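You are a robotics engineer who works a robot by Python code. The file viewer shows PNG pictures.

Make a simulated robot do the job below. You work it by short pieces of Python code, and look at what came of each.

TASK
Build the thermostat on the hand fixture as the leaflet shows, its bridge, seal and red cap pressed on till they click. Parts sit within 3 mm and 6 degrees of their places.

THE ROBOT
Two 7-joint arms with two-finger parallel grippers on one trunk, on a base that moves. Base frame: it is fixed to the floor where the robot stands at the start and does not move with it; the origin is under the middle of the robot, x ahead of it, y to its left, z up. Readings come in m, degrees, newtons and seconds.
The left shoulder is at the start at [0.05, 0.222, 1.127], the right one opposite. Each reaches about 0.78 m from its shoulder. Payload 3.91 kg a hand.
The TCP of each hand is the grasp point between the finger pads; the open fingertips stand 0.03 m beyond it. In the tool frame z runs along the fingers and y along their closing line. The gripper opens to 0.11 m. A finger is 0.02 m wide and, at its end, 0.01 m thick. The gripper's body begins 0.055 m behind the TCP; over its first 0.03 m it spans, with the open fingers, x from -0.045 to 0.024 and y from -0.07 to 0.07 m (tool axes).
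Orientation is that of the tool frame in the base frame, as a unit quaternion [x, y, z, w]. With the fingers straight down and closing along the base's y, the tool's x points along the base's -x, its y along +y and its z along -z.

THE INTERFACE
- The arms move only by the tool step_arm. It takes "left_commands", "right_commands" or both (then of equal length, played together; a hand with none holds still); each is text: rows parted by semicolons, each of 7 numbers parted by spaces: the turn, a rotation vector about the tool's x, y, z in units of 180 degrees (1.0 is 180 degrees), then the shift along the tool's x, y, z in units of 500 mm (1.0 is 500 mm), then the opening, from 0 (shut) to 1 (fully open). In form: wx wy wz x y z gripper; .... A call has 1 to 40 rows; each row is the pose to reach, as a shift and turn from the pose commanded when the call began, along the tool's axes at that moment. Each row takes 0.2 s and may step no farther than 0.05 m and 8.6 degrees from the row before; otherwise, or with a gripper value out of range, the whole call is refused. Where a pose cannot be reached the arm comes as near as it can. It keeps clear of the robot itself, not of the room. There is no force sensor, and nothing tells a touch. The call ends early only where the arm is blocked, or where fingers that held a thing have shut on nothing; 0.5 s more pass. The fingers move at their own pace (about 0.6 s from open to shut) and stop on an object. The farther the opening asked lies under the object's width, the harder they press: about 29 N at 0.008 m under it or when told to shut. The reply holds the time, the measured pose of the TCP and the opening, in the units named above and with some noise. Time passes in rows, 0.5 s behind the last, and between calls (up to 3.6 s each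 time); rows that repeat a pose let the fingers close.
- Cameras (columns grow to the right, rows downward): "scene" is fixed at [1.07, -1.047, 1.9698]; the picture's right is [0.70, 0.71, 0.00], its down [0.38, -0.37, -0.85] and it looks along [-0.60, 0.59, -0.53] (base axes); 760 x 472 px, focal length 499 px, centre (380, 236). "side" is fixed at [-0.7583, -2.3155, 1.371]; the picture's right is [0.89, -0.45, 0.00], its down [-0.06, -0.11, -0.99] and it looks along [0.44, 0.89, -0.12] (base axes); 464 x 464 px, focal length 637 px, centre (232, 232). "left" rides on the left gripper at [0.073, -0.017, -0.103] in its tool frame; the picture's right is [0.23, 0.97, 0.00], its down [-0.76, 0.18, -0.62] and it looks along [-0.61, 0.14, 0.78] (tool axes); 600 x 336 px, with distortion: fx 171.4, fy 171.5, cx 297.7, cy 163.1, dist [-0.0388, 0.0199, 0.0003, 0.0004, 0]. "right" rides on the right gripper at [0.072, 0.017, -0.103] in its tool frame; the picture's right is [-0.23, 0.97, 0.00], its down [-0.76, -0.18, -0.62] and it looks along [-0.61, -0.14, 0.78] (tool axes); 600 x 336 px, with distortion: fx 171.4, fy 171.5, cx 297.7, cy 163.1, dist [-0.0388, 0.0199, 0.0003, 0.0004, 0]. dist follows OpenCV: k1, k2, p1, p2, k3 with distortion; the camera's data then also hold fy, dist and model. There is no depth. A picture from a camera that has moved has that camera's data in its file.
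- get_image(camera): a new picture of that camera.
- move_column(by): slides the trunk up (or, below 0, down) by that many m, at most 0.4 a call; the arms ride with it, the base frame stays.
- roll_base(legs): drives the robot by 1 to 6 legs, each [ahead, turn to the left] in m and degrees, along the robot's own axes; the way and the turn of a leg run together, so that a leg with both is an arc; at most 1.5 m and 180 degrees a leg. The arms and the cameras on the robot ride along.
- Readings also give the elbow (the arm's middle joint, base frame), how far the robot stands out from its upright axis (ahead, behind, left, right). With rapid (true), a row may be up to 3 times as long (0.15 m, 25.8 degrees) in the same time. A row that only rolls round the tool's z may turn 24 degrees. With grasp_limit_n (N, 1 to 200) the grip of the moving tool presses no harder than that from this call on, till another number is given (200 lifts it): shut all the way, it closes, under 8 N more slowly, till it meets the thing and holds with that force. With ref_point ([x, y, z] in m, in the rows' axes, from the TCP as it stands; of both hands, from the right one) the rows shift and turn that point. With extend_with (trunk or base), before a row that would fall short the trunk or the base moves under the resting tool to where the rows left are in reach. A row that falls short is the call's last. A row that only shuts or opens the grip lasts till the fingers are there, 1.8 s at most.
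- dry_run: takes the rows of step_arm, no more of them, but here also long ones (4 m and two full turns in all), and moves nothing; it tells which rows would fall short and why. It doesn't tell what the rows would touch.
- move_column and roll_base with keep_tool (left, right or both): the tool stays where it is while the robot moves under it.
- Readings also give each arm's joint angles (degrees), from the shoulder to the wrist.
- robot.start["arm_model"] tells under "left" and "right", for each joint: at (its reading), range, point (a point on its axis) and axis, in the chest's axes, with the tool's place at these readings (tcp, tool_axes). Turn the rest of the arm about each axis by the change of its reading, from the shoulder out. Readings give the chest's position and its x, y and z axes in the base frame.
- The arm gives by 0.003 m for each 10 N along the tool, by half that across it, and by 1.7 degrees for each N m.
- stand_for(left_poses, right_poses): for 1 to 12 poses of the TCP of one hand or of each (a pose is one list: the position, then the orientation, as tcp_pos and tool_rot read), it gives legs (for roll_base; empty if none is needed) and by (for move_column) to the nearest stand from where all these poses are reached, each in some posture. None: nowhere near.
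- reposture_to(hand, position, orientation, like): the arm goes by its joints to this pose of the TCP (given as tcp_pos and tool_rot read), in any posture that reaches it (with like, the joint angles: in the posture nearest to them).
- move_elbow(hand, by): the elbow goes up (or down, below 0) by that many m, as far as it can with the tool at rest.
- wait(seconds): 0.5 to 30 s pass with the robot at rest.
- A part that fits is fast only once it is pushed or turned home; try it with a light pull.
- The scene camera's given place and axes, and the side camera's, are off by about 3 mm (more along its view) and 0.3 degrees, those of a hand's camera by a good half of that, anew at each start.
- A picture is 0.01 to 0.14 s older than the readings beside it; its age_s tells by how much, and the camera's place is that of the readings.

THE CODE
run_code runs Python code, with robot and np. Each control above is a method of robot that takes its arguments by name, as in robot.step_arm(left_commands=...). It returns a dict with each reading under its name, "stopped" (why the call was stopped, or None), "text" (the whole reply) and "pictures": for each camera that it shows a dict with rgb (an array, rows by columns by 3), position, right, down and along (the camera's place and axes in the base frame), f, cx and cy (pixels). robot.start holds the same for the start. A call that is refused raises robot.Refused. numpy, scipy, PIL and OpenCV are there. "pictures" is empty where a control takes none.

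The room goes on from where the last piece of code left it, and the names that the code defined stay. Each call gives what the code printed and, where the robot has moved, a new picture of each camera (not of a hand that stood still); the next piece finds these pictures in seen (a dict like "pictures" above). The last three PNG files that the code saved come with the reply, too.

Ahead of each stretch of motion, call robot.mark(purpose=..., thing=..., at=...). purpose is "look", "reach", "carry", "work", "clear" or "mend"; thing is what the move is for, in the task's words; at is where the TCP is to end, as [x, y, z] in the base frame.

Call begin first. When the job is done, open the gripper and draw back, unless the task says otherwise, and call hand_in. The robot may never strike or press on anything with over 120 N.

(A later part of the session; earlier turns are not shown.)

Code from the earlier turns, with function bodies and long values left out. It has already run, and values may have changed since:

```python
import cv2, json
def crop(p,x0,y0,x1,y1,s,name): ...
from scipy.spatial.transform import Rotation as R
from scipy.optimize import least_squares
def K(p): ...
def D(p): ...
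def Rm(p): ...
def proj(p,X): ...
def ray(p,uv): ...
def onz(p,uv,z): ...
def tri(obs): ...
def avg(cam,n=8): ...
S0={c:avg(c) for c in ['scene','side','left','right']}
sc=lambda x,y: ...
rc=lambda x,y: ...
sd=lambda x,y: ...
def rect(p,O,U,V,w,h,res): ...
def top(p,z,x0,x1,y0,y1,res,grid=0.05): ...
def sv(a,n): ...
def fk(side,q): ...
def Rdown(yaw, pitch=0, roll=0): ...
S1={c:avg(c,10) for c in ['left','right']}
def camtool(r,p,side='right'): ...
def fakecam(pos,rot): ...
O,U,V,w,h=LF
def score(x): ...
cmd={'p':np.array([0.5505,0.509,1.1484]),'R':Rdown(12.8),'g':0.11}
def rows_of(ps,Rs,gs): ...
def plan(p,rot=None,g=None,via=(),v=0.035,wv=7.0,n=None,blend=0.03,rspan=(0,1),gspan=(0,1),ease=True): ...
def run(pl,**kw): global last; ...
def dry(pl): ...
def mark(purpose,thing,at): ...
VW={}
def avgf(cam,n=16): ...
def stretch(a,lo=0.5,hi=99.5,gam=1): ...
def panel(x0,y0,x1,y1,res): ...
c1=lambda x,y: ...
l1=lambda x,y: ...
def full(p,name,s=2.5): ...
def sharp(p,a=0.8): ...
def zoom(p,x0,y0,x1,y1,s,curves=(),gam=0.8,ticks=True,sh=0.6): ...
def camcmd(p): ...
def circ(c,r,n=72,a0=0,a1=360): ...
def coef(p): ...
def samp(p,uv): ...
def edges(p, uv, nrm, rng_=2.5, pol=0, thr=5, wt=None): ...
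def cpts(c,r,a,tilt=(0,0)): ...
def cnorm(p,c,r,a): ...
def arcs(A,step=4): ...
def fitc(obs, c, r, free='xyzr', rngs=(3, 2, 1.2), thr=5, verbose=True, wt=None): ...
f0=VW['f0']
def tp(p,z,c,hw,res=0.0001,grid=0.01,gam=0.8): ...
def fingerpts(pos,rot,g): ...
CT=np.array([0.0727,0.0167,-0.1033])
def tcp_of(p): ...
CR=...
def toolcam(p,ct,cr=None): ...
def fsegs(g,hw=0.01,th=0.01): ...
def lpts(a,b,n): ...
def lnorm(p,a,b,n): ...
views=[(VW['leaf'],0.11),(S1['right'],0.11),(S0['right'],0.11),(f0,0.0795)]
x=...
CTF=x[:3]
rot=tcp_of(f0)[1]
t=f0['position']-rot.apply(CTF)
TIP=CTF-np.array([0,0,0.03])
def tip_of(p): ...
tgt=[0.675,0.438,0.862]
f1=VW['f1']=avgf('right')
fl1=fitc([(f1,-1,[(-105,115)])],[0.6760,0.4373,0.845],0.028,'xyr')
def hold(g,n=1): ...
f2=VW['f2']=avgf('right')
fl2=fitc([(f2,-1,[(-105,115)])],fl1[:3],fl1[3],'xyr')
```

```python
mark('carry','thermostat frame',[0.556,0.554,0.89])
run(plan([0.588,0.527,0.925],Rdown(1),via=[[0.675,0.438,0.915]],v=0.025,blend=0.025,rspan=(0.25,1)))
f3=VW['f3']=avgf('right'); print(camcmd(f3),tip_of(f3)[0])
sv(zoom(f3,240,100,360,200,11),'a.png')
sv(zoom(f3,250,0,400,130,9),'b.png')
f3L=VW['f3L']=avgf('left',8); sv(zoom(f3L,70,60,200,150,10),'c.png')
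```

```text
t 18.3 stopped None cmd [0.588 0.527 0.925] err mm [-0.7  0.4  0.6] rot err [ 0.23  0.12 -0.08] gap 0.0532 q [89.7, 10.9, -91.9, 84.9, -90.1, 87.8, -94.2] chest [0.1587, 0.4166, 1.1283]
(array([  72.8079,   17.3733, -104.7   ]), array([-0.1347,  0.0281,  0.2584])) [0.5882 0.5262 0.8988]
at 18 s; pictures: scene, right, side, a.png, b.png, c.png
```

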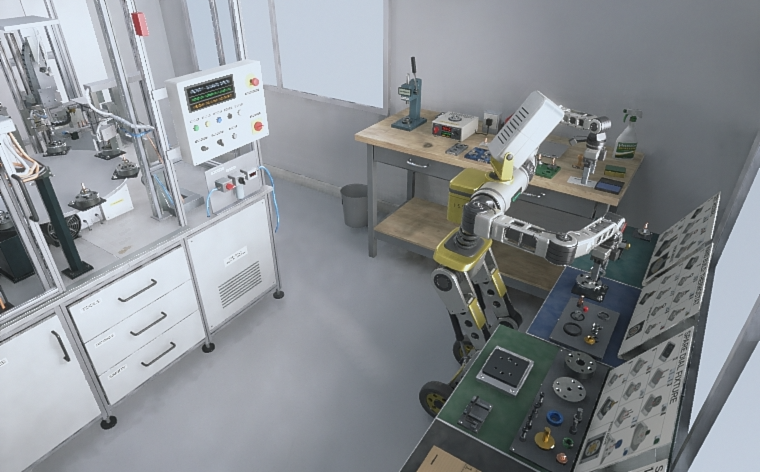

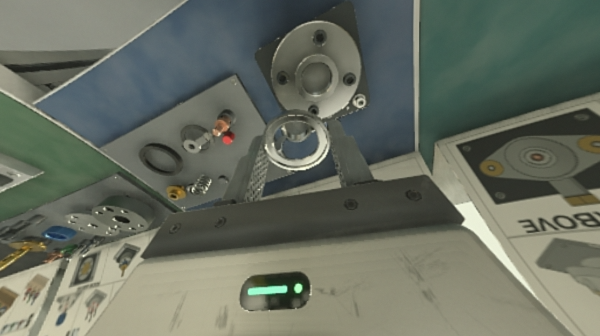

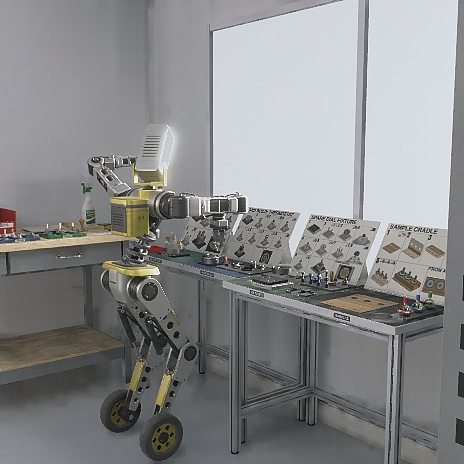

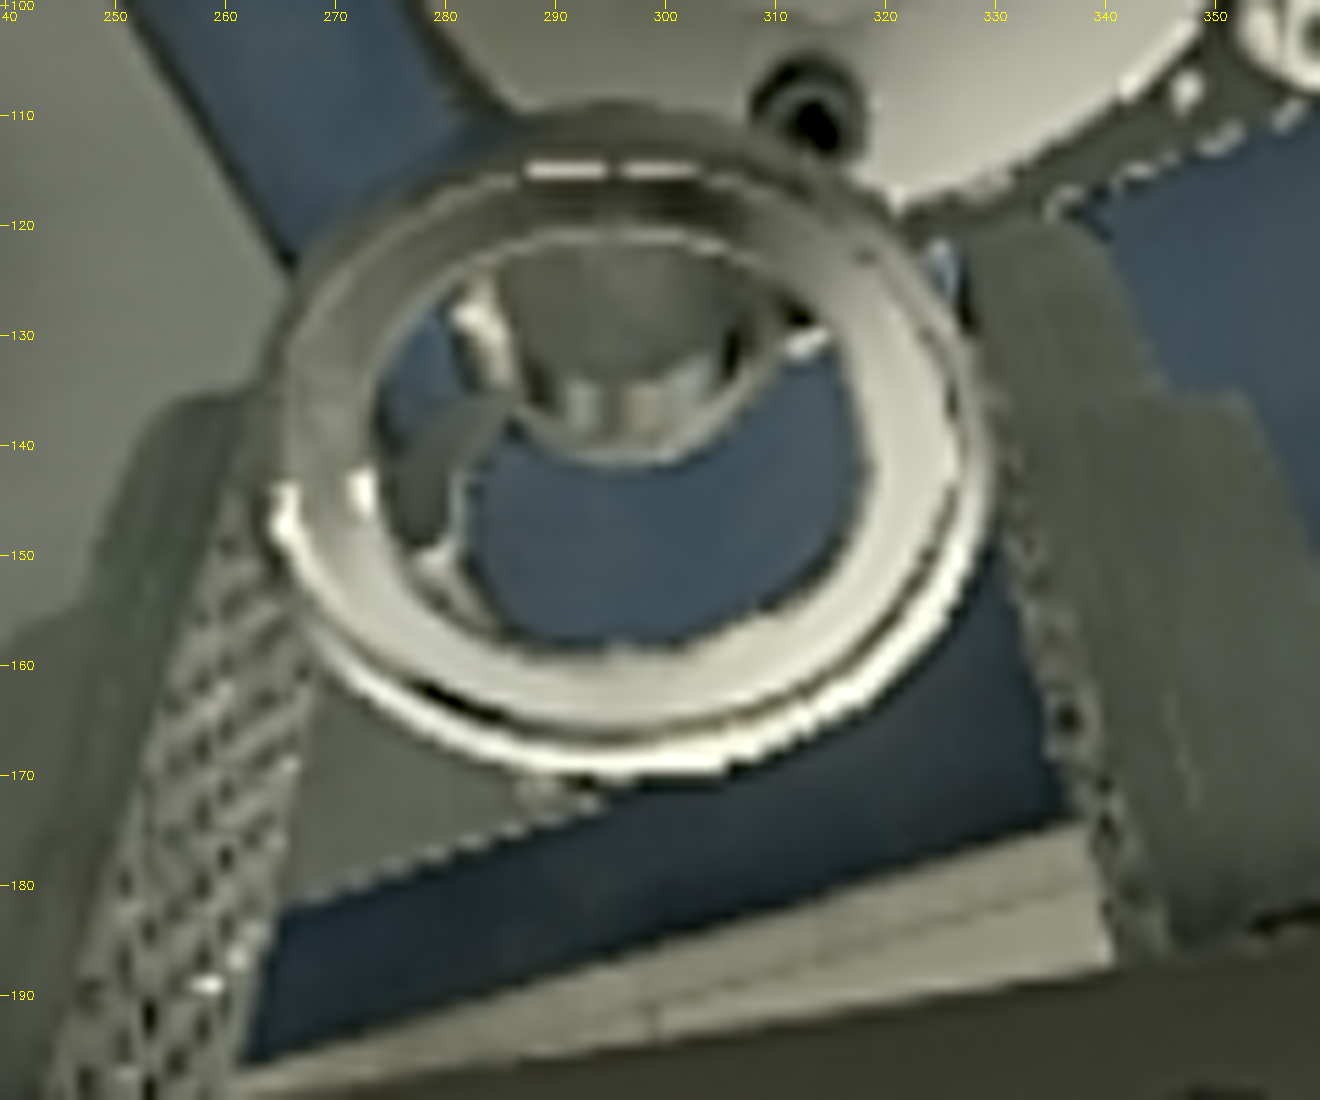

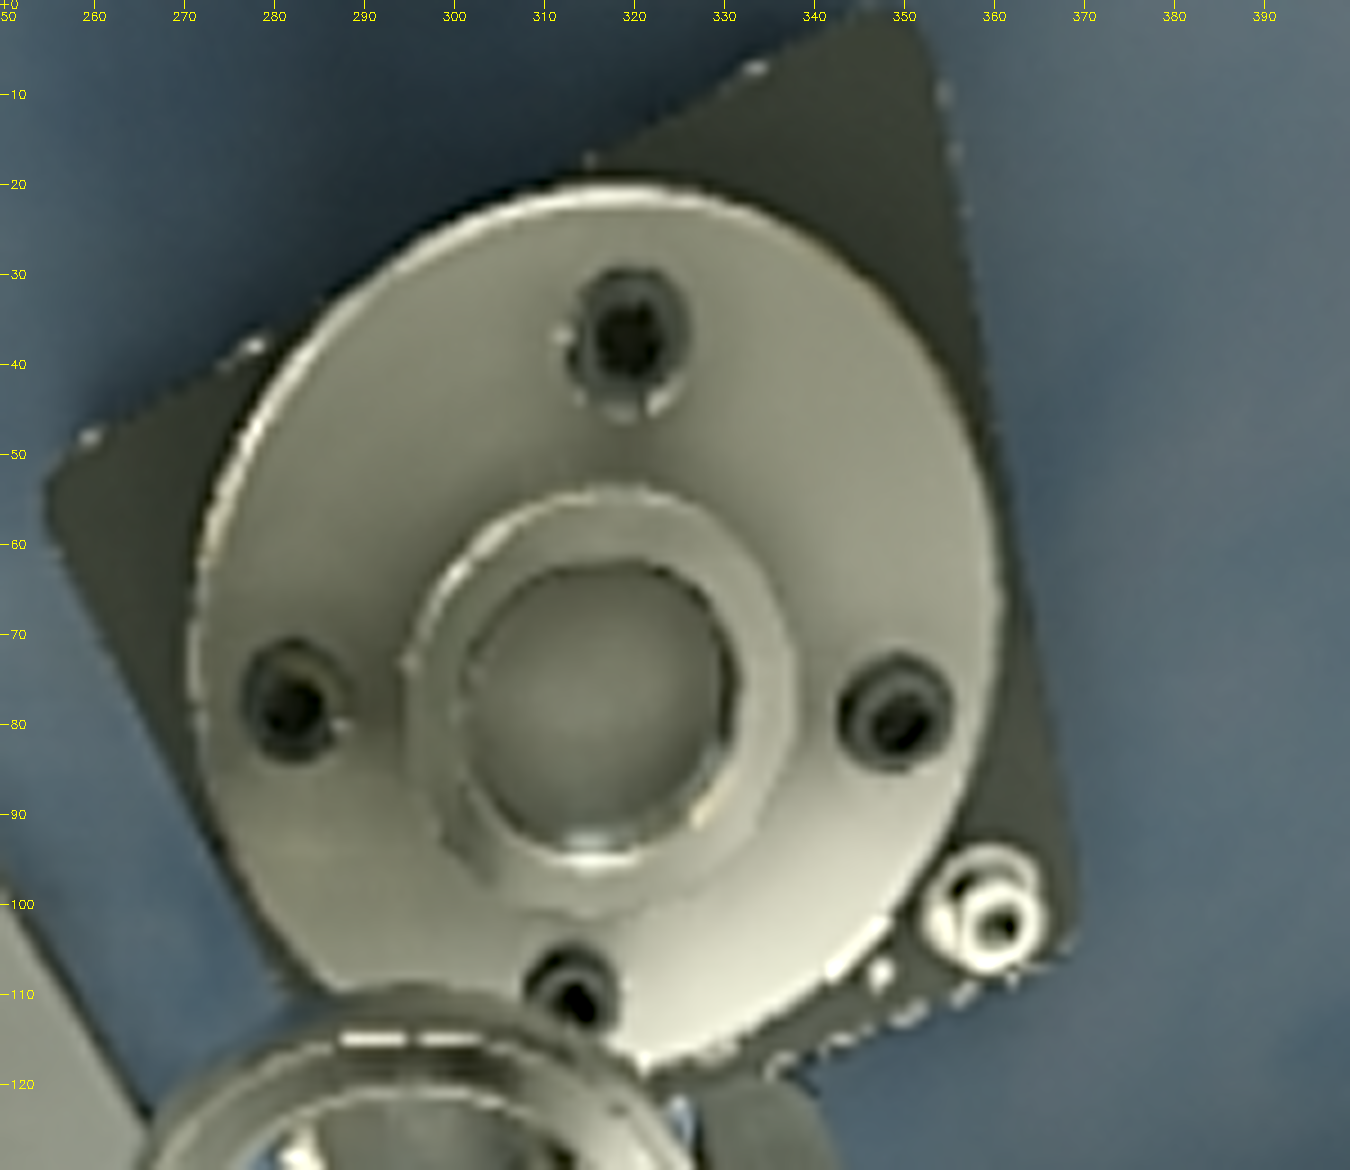

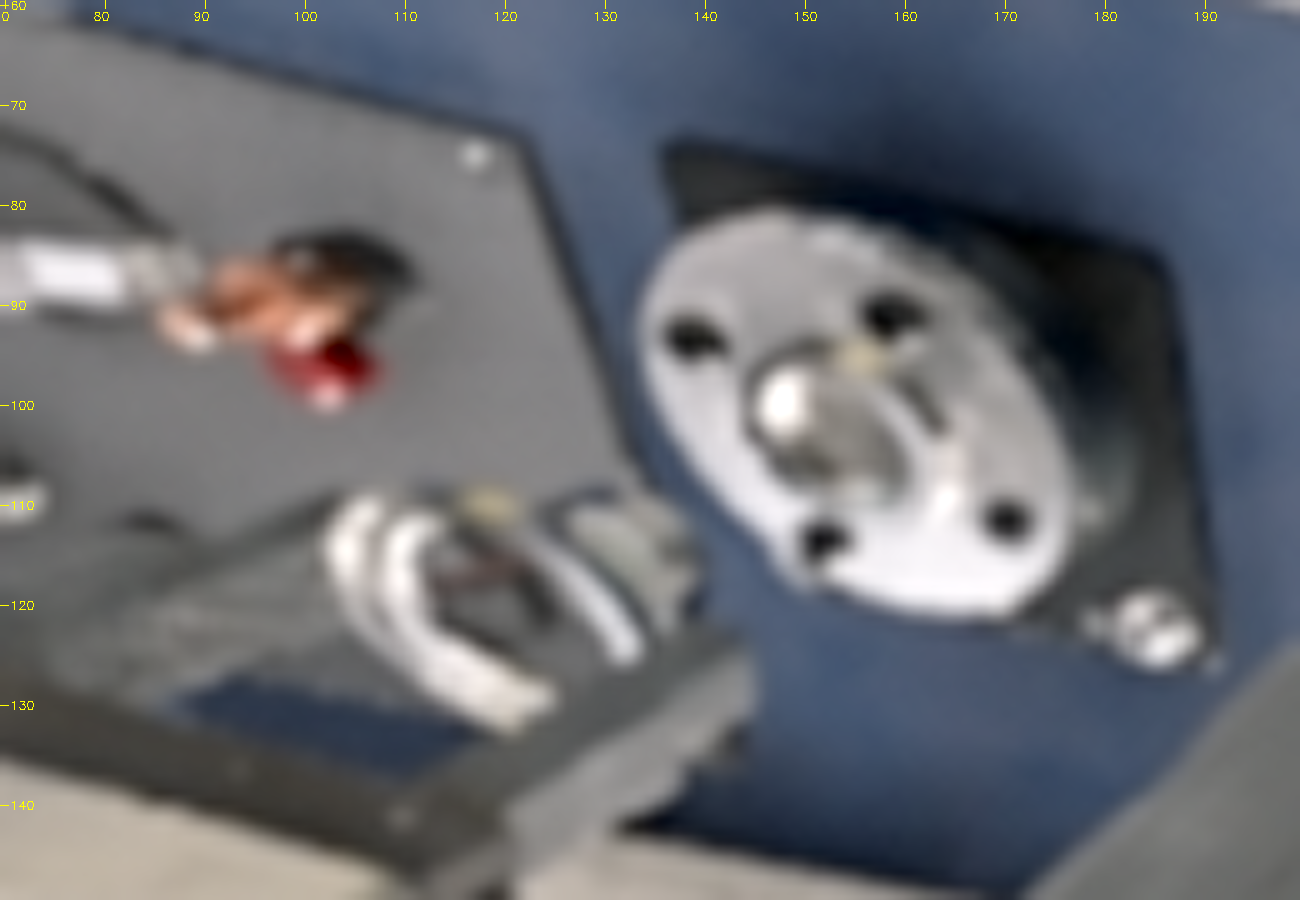

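```python
sv(top(f3,0.808,0.44,0.80,0.16,0.72,0.0004,0.02),'a.png')
sv(top(f0,0.808,0.54,0.90,0.0,0.72,0.0005,0.02),'b.png')
sv(np.vstack([rect(p,O-.45*U+.05*V,U,V,1.3,.28,0.0009) for p in[S1['right'],VW['leaf'],f0,f3]]),'c.png')
dk=fitc([(f3,-1,[(20,300)]),(S1['right'],-1,None),(f0,-1,[(-30,40)]),(VW['f0L'],-1,[(-140,30)])],[0.556,0.552,0.838],0.05,rngs=(5,3,2,2))
for p,A in [(f3,[(20,300)]),(S1['right'],None)]: fitc([(p,-1,A)],dk[:3],dk[3],'xyr')
```

```text
[558.34 552.75 832.5   46.93] [(70, 0.1), (89, 0.5), (16, 1.08), (28, 0.1)]
[558.47 552.77 832.5   47.02] [(70, 0.11)]
[557.17 551.46 832.5   46.23] [(89, 0.18)]
at 18 s; pictures: a.png, b.png, c.png
```

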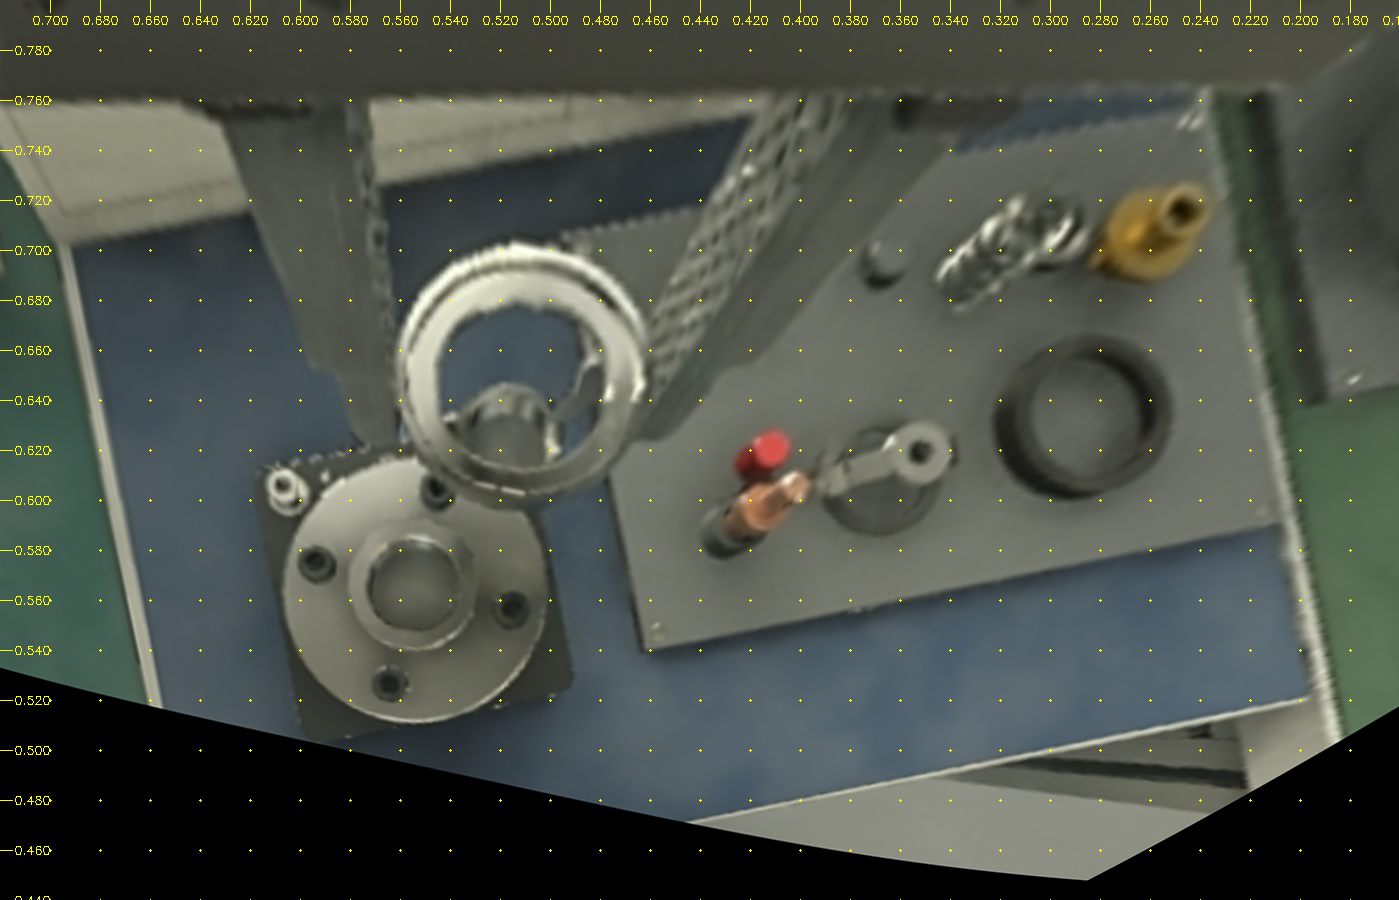

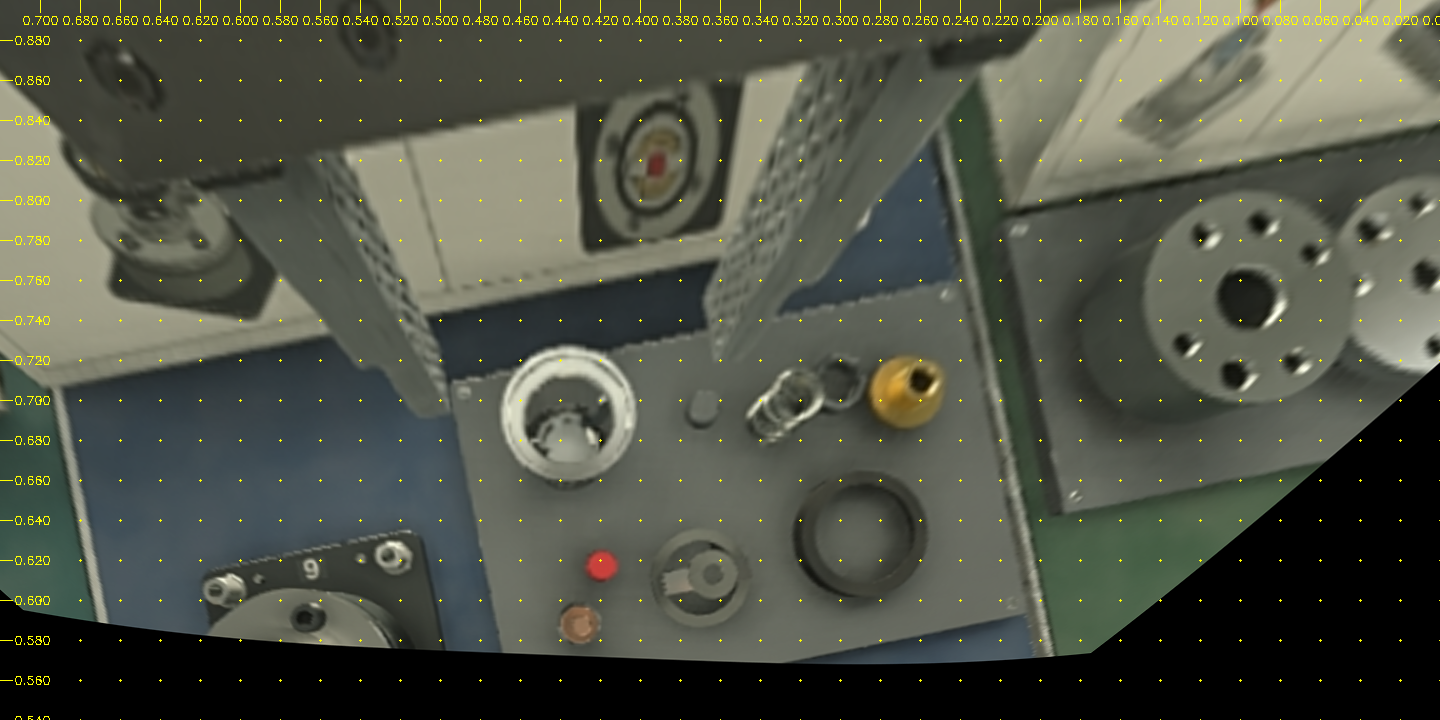

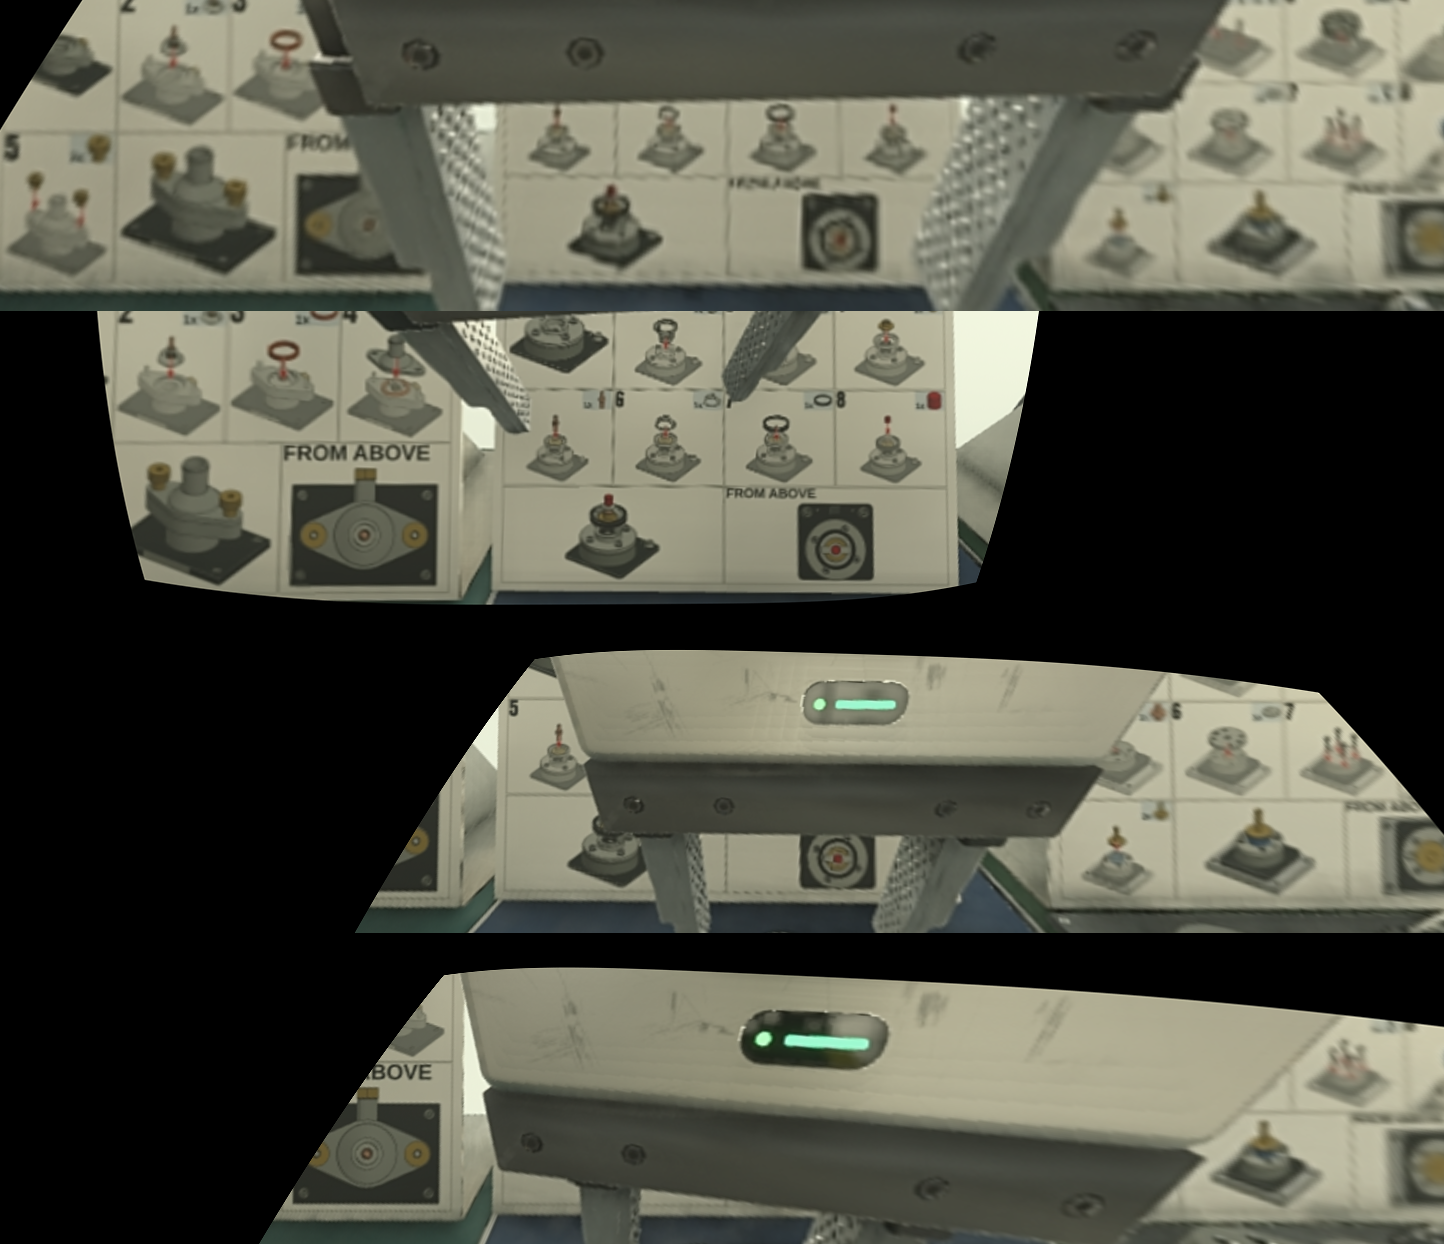

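```python
open('/workdir/runs/start0/ba.py','w').write(r'''
BODY=np.array([(75,336),(134,252),(160,208),(380,176),(442,163),(482,213),(476,228),(575,336)])
def gmask(p,g,held=None):
    m=np.zeros((336,600),np.uint8); cv2.fillPoly(m,[BODY],1); q=toolcam(p,CTF)
    for s in(-1,1):
        for th,z1 in((.0105,.031),(.023,.012)):
            B=np.array([[x,s*y,z] for x in(-.011,.011) for y in(g/2,g/2+th) for z in(-.055,z1)])
            cv2.fillConvexPoly(m,cv2.convexHull(proj(q,B).round().astype(np.int32)),1)
    if held:
        r,z0,z1=held; B=np.vstack([circ([0,0,z0],r),circ([0,0,z1],r)])
        cv2.fillConvexPoly(m,cv2.convexHull(proj(q,B).round().astype(np.int32)),1)
    return cv2.dilate(m,np.ones((7,7),np.uint8))
VS={}; FS={}; OBS={}; GL=np.zeros(10)
def addview(name,p,g=None,held=None,sig=(.0008,.15)):
    coef(p); g=p['read']['right_finger_gap'] if g is None else g
    VS[name]={'p':p,'x':np.zeros(6),'mask':gmask(p,g,held),'i':len(VS) if name not in VS else VS[name]['i'],'sig':sig}
def cam(name,dx=None,dg=None):
    v=VS[name]; p=v['p']; g=GL if dg is None else GL+dg; x=v['x']+g[:6]+(0 if dx is None else dx)
    M=Rm(p); q=dict(p); q['position']=p['position']+x[:3]@M
    q['right'],q['down'],q['along']=R.from_rotvec(x[3:]).as_matrix()@M
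    q['f']=p['f']*(1+g[6]); q['fy']=p['fy']*(1+g[6]); q['cx']=p['cx']+g[7]*171; q['cy']=p['cy']+g[8]*171; q['dist']=p['dist']+np.array([g[9],0,0,0,0])
    return q
def addline(n,a,b,z,pol=0,wt=None,N=30,span=(0,999)):
    # pol>0: brighter to the left of a->b
    FS[n]=dict(k='line',a=np.array(a,float),b=np.array(b,float),x=np.array([0,0,z],float),pol=pol,wt=wt,N=N,span=span); FS[n]['x0']=FS[n]['x'].copy()
def addcyl(n,c,zt,r,zb=None,pol=0,wt=None,hole=False,mode='sil',N=48,span=(0,999),zs=.003):
    # mode sil: outline of a short cylinder; top: whole top edge; far: only the top edge where it is outline
    FS[n]=dict(k='cyl',x=np.array([c[0],c[1],zt,r,0 if zb is None else zt-zb],float),pol=pol,wt=wt,hole=hole,mode=mode,N=N,span=span,zs=zs); FS[n]['x0']=FS[n]['x'].copy()
def addpatch(n,ref,X,U_,V_,hw,span=(0,999)):
    FS[n]=dict(k='patch',x=np.array(X,float),U=np.array(U_,float),V=np.array(V_,float),hw=hw,ref=ref,uv=proj(cam(ref),X),span=span); FS[n]['x0']=FS[n]['x'].copy()
def fpts(F,x,sel=None):
    if F['k']=='patch': return x[None]
    if F['k']=='line':
        t=np.linspace(0,1,F['N'])[:,None]; d=F['b']-F['a']; n=np.array([-d[1],d[0]])/np.linalg.norm(d)
        return np.c_[F['a']+t*d+n*(x[0]*(1-t)+x[1]*t),np.full(F['N'],x[2])]
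    a=np.arange(F['N'])*2*np.pi/F['N']
    return np.c_[x[0]+x[3]*np.cos(a),x[1]+x[3]*np.sin(a),x[2]-x[4]*(np.zeros(F['N']) if sel is None else sel)]
OCC={}
def hidden(C,X,i,skip):
    h=np.zeros(len(X),bool)
    for n,(cx,cy,r,z0,z1,span) in OCC.items():
        if skip.startswith(n) or not span[0]<=i<=span[1]: continue
        for z in np.linspace(z0,z1,8):
            t=(z-X[:,2])/(C[2]-X[:,2]); Q=X+t[:,None]*(C-X); h|=(t>0)&(np.hypot(Q[:,0]-cx,Q[:,1]-cy)<r+.002)
    return h
def free(v,uv):
    ok=(uv[:,0]>3)&(uv[:,0]<596)&(uv[:,1]>3)&(uv[:,1]<332); i=np.clip(uv.round().astype(int),0,[599,335])
    return ok&(v['mask'][i[:,1],i[:,0]]==0)
def infov(p,X):
    Xc=(X-p['position'])@Rm(p).T; return (Xc[:,2]>0)&(np.hypot(Xc[:,0],Xc[:,1])<2.0*Xc[:,2])
def measure(vn,fn,rg):
    v=VS[vn];F=FS[fn];p=cam(vn); OBS.pop((vn,fn),None)
    if not F['span'][0]<=v['i']<=F['span'][1]: return
    x=F['x']
    if F['k']=='patch':
        if vn==F['ref']: OBS[vn,fn]=dict(e=F['uv'],w=3.); return
        n=20; res=F['hw']/n; m=int(np.ceil(rg*.0022/res))+1; g=np.arange(-n-m,n+m+1)*res
        pr=cam(F['ref']); d=ray(pr,F['uv']); X0=pr['position']+d*((x-pr['position'])@d)
        G=X0+g[None,:,None]*F['U']+g[:,None,None]*F['V']; In=G[m:-m:5,m:-m:5].reshape(-1,3)
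        if not infov(p,In).all() or not free(v,proj(p,In)).all() or hidden(p['position'],In,v['i'],fn).any(): return
        sc_=lambda q:np.linalg.svd(np.array([proj(q,X0+F['U']*res)-proj(q,X0),proj(q,X0+F['V']*res)-proj(q,X0)]))[1]
        s1,s0=sc_(p),sc_(pr)
        if s1.min()*2*n<7: return
        A=samp(p,proj(p,G)).mean(-1).astype(np.float32); B=samp(pr,proj(pr,G)).mean(-1).astype(np.float32)
        b1,b0=.6/np.sqrt(s1.prod()),.6/np.sqrt(s0.prod()); bb=max(b1,b0)*1.1+.1
        A=cv2.GaussianBlur(A,(0,0),np.sqrt(bb*bb-b1*b1)); B=cv2.GaussianBlur(B,(0,0),np.sqrt(bb*bb-b0*b0))[m:-m,m:-m]
        c=cv2.matchTemplate(A,B,cv2.TM_CCOEFF_NORMED); j,i=np.unravel_index(c.argmax(),c.shape)
        if c.max()<.88 or min(i,j)<1 or max(i,j)>2*m-1: return
        gr=np.array([c[j,i+1]-c[j,i-1],c[j+1,i]-c[j-1,i]])/2; hx=(c[j+1,i+1]+c[j-1,i-1]-c[j+1,i-1]-c[j-1,i+1])/4
        H=np.array([[c[j,i+1]+c[j,i-1]-2*c[j,i],hx],[hx,c[j+1,i]+c[j-1,i]-2*c[j,i]]]); o=np.array([i-m,j-m])-np.clip(np.linalg.solve(H,gr),-1,1)
        OBS[vn,fn]=dict(e=proj(p,X0+res*(o[0]*F['U']+o[1]*F['V'])),w=3.); return
    sel=None; X=fpts(F,x); ok=np.ones(len(X),bool)
    if F['k']=='line':
        d=F['b']-F['a']; T=np.tile(np.r_[d,0]/np.linalg.norm(d),(len(X),1)); Nn=np.c_[-T[:,1],T[:,0],T[:,2]]
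    else:
        Nn=(X-x[:3])/x[3]; T=np.c_[-Nn[:,1],Nn[:,0],Nn[:,2]]; face=((p['position']-X)*Nn).sum(1)>0
        if F['hole']: face=~face
        if F['mode']=='sil': sel=face*1.; X=fpts(F,x,sel)
        elif F['mode']=='far': ok&=~face
    uv=proj(p,X); ok&=infov(p,X)&free(v,uv)&~hidden(p['position'],X,v['i'],fn)
    if ok.sum()<4: return
    t=proj(p,X+1e-4*T)-uv; tl=np.linalg.norm(t,axis=1)+1e-12; n=np.c_[t[:,1],-t[:,0]]/tl[:,None]; n*=np.sign((n*(proj(p,X+1e-4*Nn)-uv)).sum(1))[:,None]
    e,ok2,m=edges(p,uv,n,rg,F['pol'],4,F['wt']); ok&=ok2
    if ok.sum()<4: return
    step=tl/1e-4*np.linalg.norm(X[1,:2]-X[0,:2])
    OBS[vn,fn]=dict(e=e[ok],n=n[ok],ok=ok,sel=sel,w=np.sqrt(np.clip(step[ok]/3,0,1))*min(1,np.sqrt(20/ok.sum())))
def resid(p,F,x,o):
    if F['k']=='patch': return proj(p,x)-o['e']
    return ((proj(p,fpts(F,x,o['sel'])[o['ok']])-o['e'])*o['n']).sum(1)
GS=np.r_[[.0017]*3,[np.radians(.2)]*3,.003,.003,.003,.002]
def solve(views=None,feats=None,glob=True,it=4):
    views=list(VS) if views is None else views; feats=list(FS) if feats is None else feats
    ix={};n=10
    for v in views: ix['v',v]=np.arange(n,n+6);n+=6
    for f in feats: k=len(FS[f]['x']); ix['f',f]=np.arange(n,n+k);n+=k
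    e=1e-6
    for _ in range(it):
        H=np.zeros((n,n));b=np.zeros(n)
        def prior(i,val,s): H[i,i]+=1/s**2; b[i]+=val/s**2
        prior(np.arange(10),GL*glob,GS)
        for v in views: s=VS[v]['sig']; prior(ix['v',v],VS[v]['x'],np.r_[[s[0]]*3,[np.radians(s[1])]*3])
        for f in feats:
            F=FS[f]; s=np.full(len(F['x']),.008)
            if F['k']=='cyl': s[4]=F['zs']
            prior(ix['f',f],F['x']-F['x0'],s)
        PC={}
        for (vn,fn),o in OBS.items():
            if ('v',vn) not in ix and ('f',fn) not in ix: continue
            if vn not in PC: PC[vn]=[cam(vn)]+[cam(vn,None,np.eye(10)[k]*e) for k in range(10 if glob else 6 if ('v',vn) in ix else 0)]
            F=FS[fn]; ps=PC[vn]; r=resid(ps[0],F,F['x'],o); J=[];I=[]
            Jg=[(resid(q,F,F['x'],o)-r)/e for q in ps[1:]]
            if glob: J+=Jg; I+=list(range(10))
            if ('v',vn) in ix: J+=Jg[:6]; I+=list(ix['v',vn])
            if ('f',fn) in ix: J+=[(resid(ps[0],F,F['x']+d*e,o)-r)/e for d in np.eye(len(F['x']))]; I+=list(ix['f',fn])
            J=np.array(J).T; w=(o['w']/.35)**2/(1+(r/.4)**2); o['r']=r
            H[np.ix_(I,I)]+=J.T@(J*w[:,None]); b[I]+=J.T@(w*r)
        d=-np.linalg.solve(H,b)
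        if glob: GL[:]+=d[:10]
        for (k,nm),i in ix.items(): (VS if k=='v' else FS)[nm]['x']+=d[i]
    sd_=np.sqrt(np.diag(np.linalg.inv(H)))
    for (k,nm),i in ix.items(): (VS if k=='v' else FS)[nm]['sd']=sd_[i]
def ba(rgs=(2,1.3),views=None,feats=None,glob=True):
    for rg in rgs:
        for vn in VS:
            for fn in FS:
                if views is None or feats is None or vn in views or fn in feats: measure(vn,fn,rg)
        solve(views,feats,glob)
def vrep(vn):
    v=VS[vn]; rr=[np.abs(o['r']) for (a,f),o in OBS.items() if a==vn and 'r' in o]; t,rot=tip_of(cam(vn)); s=''
    if 'cmd' in v['p']:
        c=v['p']['cmd']; s='tip-cmd %s rot %s'%(((t-c['p']-c['R'].apply([0,0,.028]))*1000).round(2),np.degrees((rot*c['R'].inv()).as_rotvec()).round(2))
    print(vn,'nf',len(rr),'med %.2f'%np.median(np.concatenate(rr)),'sd',(v['sd'][:3]*1000).round(2),'tip',(t*1000).round(2),s)
def frep(names):
    for fn in names:
        F=FS[fn]; rr={a:round(float(np.median(np.abs(o['r']))),2) for (a,f),o in OBS.items() if f==fn and 'r' in o}
        print(fn,(F['x']*1000).round(2),'sd',(F['sd']*1000).round(2),len(rr),list(rr.items())[-7:])
def showobs(vn,s=2.5,box=(0,0,600,300)):
    p=cam(vn); x0,y0,x1,y1=box; a=cv2.resize(p['rgb'][y0:y1,x0:x1],None,fx=s,fy=s,interpolation=cv2.INTER_CUBIC).copy()
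    for (v,f),o in OBS.items():
        if v!=vn: continue
        E=np.atleast_2d(o['e']); r=np.abs(o['r']) if 'n' in o else [np.linalg.norm(o['r'])]
        for e_,r_ in zip(E,r): cv2.circle(a,tuple(int(round(t)) for t in (e_-[x0,y0]+.5)*s-.5),1 if 'n' in o else 4,(0,255,0) if r_<.4 else (255,0,0),-1)
    return a
''')
exec(open('/workdir/runs/start0/ba.py').read())
addview('s0',S0['right'],0.11,sig=(.0015,.2)); addview('s1',S1['right'],0.11); addview('leaf',VW['leaf']); addview('f0',f0); addview('f1',f1,held=(.03,.018,.035)); addview('f2',f2,held=(.03,.018,.035)); addview('f3',f3,held=(.03,.018,.03))
BW=[0.8,0.2,-0.7]  # grey or white against blue
addline('trayF',(.5415,.452),(.589,.222),.808,pol=1)
addline('trayL',(.70,.494),(.548,.463),.808,pol=1)
addline('trayB',(.752,.26),(.709,.485),.808,pol=1)
a_,b_=onz(f3,(413.5,20),.802),onz(f3,(415,140),.802); addline('matL',a_[:2]+(a_-b_)[:2]*.3,b_[:2],.802,pol=1,N=40)
a_,b_=onz(f3,(419.5,20),.802),onz(f3,(419,140),.802); addline('tealR',a_[:2]+(a_-b_)[:2]*.3,b_[:2],.802,pol=-1,N=40)
a_,b_=onz(f3,(180,7),.802),onz(f3,(45,98),.802); addline('matF',a_[:2]+(a_-b_)[:2]*.95,b_[:2],.802,pol=-1,N=50)
addline('leafB',(.7065,.675),(.781,.305),.804,pol=1,N=50)
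addline('plL',(.512,.5985),(.604,.617),.808,pol=1,wt=[-.3,0,1],N=20)
addline('plR',(.535,.491),(.625,.509),.808,pol=-1,wt=[-.3,0,1],N=20)
addline('plF',(.505,.588),(.523,.498),.808,pol=-1,wt=[-1,0,1],N=20)
addcyl('disc',(.5583,.5527),.833,.047,pol=-1,mode='top',N=72)
OCC['disc']=(.5583,.5527,.048,.808,.835,(0,999))
addcyl('cap',(.6145,.4195),.824,.0075,.810,pol=-1,wt=[1,-1,0],N=24)
addcyl('sealo',(.630,.295),.817,.031,.808,pol=1)
addcyl('seali',(.630,.295),.817,.024,.814,pol=-1,hole=True)
addcyl('valve',(.699,.277),.819,.0175,.817,pol=-1,wt=[1,0,-1],N=32)
OCC['frame']=(.676,.437,.028,.835,.846,(0,5))
def lp(x,y): return O-.45*U+.05*V+U*x*.0009+V*(y%311)*.0009
for i,(ref,x,y,hw) in enumerate([('leaf',835,550,.02),('leaf',868,510,.014),('leaf',803,510,.014),('leaf',868,572,.012),('leaf',803,572,.012),('leaf',608,515,.02),('leaf',585,550,.02),('leaf',640,552,.02),('leaf',557,450,.025),('leaf',667,450,.025),('leaf',777,445,.025),('leaf',890,452,.025),('leaf',415,535,.02),('leaf',365,535,.02),('leaf',312,535,.02),('leaf',428,575,.014),('leaf',300,575,.014),('leaf',400,455,.018),('leaf',365,480,.018),('leaf',232,505,.025),('leaf',170,480,.025),('leaf',240,555,.025),('f0',1118,858,.028),('f0',1258,835,.025),('f0',1235,862,.025),('f0',1290,862,.025),('f0',1228,760,.03),('f0',1335,760,.025),('s1',1410,238,.03),('s1',55,230,.035),('s1',160,235,.03)]):
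    addpatch('lf%d'%i,ref,lp(x,y),U,V,hw)
EX,EY=np.eye(3)[:2]
addpatch('six','f1',onz(f1,(461,45),.808),EX,EY,.0062)
import time; t0=time.time()
ba((4,3,2,1.3)); print(time.time()-t0)
print(GL*1000)
for v in VS: vrep(v)
frep([f for f in FS if not f.startswith('lf')])
sv(np.vstack([showobs('f3'),showobs('f0')]),'a.png'); sv(np.vstack([showobs('s1'),showobs('f2')]),'b.png')
```

```text
6.793429374694824
[-0.5502 -0.4537  0.6064  0.174  -0.5454  1.726  -1.9408 -4.0302 -3.0497  0.4974]
s0 nf 17 med 0.19 sd [1.13 1.18 1.12] tip [ 403.68   -0.17 1121.24] 
s1 nf 32 med 0.16 sd [0.62 0.66 0.58] tip [ 550.55  507.32 1121.12] tip-cmd [ 0.05 -1.68  0.72] rot [ 0.08 -0.19  0.16]
leaf nf 23 med 0.03 sd [0.57 0.59 0.62] tip [ 738.78  565.23 1004.77] tip-cmd [ 0.96 -0.53 -0.51] rot [ 0.05 -0.14 -0.03]
f0 nf 20 med 0.11 sd [0.36 0.4  0.36] tip [668.43 434.03 896.92] tip-cmd [ 0.43 -1.97 -0.08] rot [ 0.23 -0.21  0.02]
f1 nf 14 med 0.11 sd [0.39 0.4  0.41] tip [675.63 436.15 833.51] tip-cmd [ 0.63 -1.85 -0.49] rot [ 0.18 -0.07 -0.03]
f2 nf 13 med 0.11 sd [0.39 0.4  0.41] tip [675.58 436.14 833.52] tip-cmd [ 0.58 -1.86 -0.48] rot [ 0.14 -0.07 -0.03]
f3 nf 19 med 0.11 sd [0.45 0.48 0.39] tip [588.47 525.91 897.31] tip-cmd [ 0.47 -1.09  0.31] rot [0.19 0.03 0.14]
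trayF [  1.22   1.3  808.53] sd [0.94 1.07 1.08] 4 [('s0', 0.17), ('s1', 0.12), ('f0', 0.1), ('f3', 0.11)]
trayL [ -1.13  -0.88 807.74] sd [1.02 1.02 1.03] 6 [('s0', 0.11), ('s1', 0.25), ('f0', 0.11), ('f1', 0.21), ('f2', 0.19), ('f3', 0.1)]
trayB [ -4.18  -1.03 807.92] sd [1.33 1.17 1.46] 6 [('s0', 0.1), ('s1', 0.29), ('f0', 0.22), ('f1', 0.23), ('f2', 0.23), ('f3', 0.07)]
matL [  0.58   1.6  798.8 ] sd [1.08 1.08 1.1 ] 6 [('s0', 0.21), ('s1', 0.2), ('f0', 0.1), ('f1', 0.09), ('f2', 0.07), ('f3', 0.2)]
tealR [  1.17   1.43 797.87] sd [1.08 1.09 1.1 ] 6 [('s0', 0.19), ('s1', 0.1), ('f0', 0.05), ('f1', 0.05), ('f2', 0.09), ('f3', 0.2)]
matF [ -1.45   1.24 799.71] sd [1.06 1.11 1.11] 3 [('s0', 0.11), ('s1', 0.1), ('f3', 0.1)]
leafB [  5.9    5.35 801.27] sd [1.03 1.11 1.09] 7 [('s0', 0.1), ('s1', 0.1), ('leaf', 0.1), ('f0', 0.09), ('f1', 0.11), ('f2', 0.1), ('f3', 0.2)]
plL [  1.31   2.4  808.28] sd [1.28 1.27 3.41] 2 [('s1', 0.07), ('f3', 0.15)]
plR [ -0.77   0.45 801.56] sd [1.03 1.01 1.04] 6 [('s0', 0.11), ('s1', 0.1), ('f0', 0.1), ('f1', 0.15), ('f2', 0.25), ('f3', 0.11)]
plF [ -0.86  -0.23 801.11] sd [0.98 0.95 1.19] 3 [('s0', 0.33), ('s1', 0.27), ('f3', 0.19)]
disc [558.11 552.8  836.04  46.03   0.  ] sd [0.91 1.01 1.02 0.12 3.  ] 6 [('s0', 0.62), ('s1', 0.28), ('f0', 0.47), ('f1', 0.8), ('f2', 0.68), ('f3', 0.12)]
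cap [615.44 420.23 820.07   6.45   9.86] sd [0.94 1.02 1.16 0.08 1.01] 6 [('s0', 0.4), ('s1', 0.25), ('f0', 0.22), ('f1', 0.11), ('f2', 0.1), ('f3', 0.21)]
sealo [631.33 294.58 816.76  30.11   8.74] sd [1.02 1.12 1.1  0.14 0.33] 6 [('s0', 0.08), ('s1', 0.1), ('f0', 0.19), ('f1', 0.1), ('f2', 0.11), ('f3', 0.11)]
seali [631.66 293.28 815.71  24.28   4.89] sd [1.02 1.16 1.14 0.21 0.49] 6 [('s0', 0.36), ('s1', 0.13), ('f0', 0.19), ('f1', 0.14), ('f2', 0.14), ('f3', 0.18)]
valve [697.54 277.12 820.22  16.47   1.03] sd [1.11 1.25 1.21 0.15 0.36] 5 [('s1', 0.2), ('f0', 0.11), ('f1', 0.11), ('f2', 0.1), ('f3', 0.11)]
six [615.1  565.13 807.54] sd [1.09 5.03 6.26] 1 [('f1', 0.0)]
at 18 s; pictures: a.png, b.png
```

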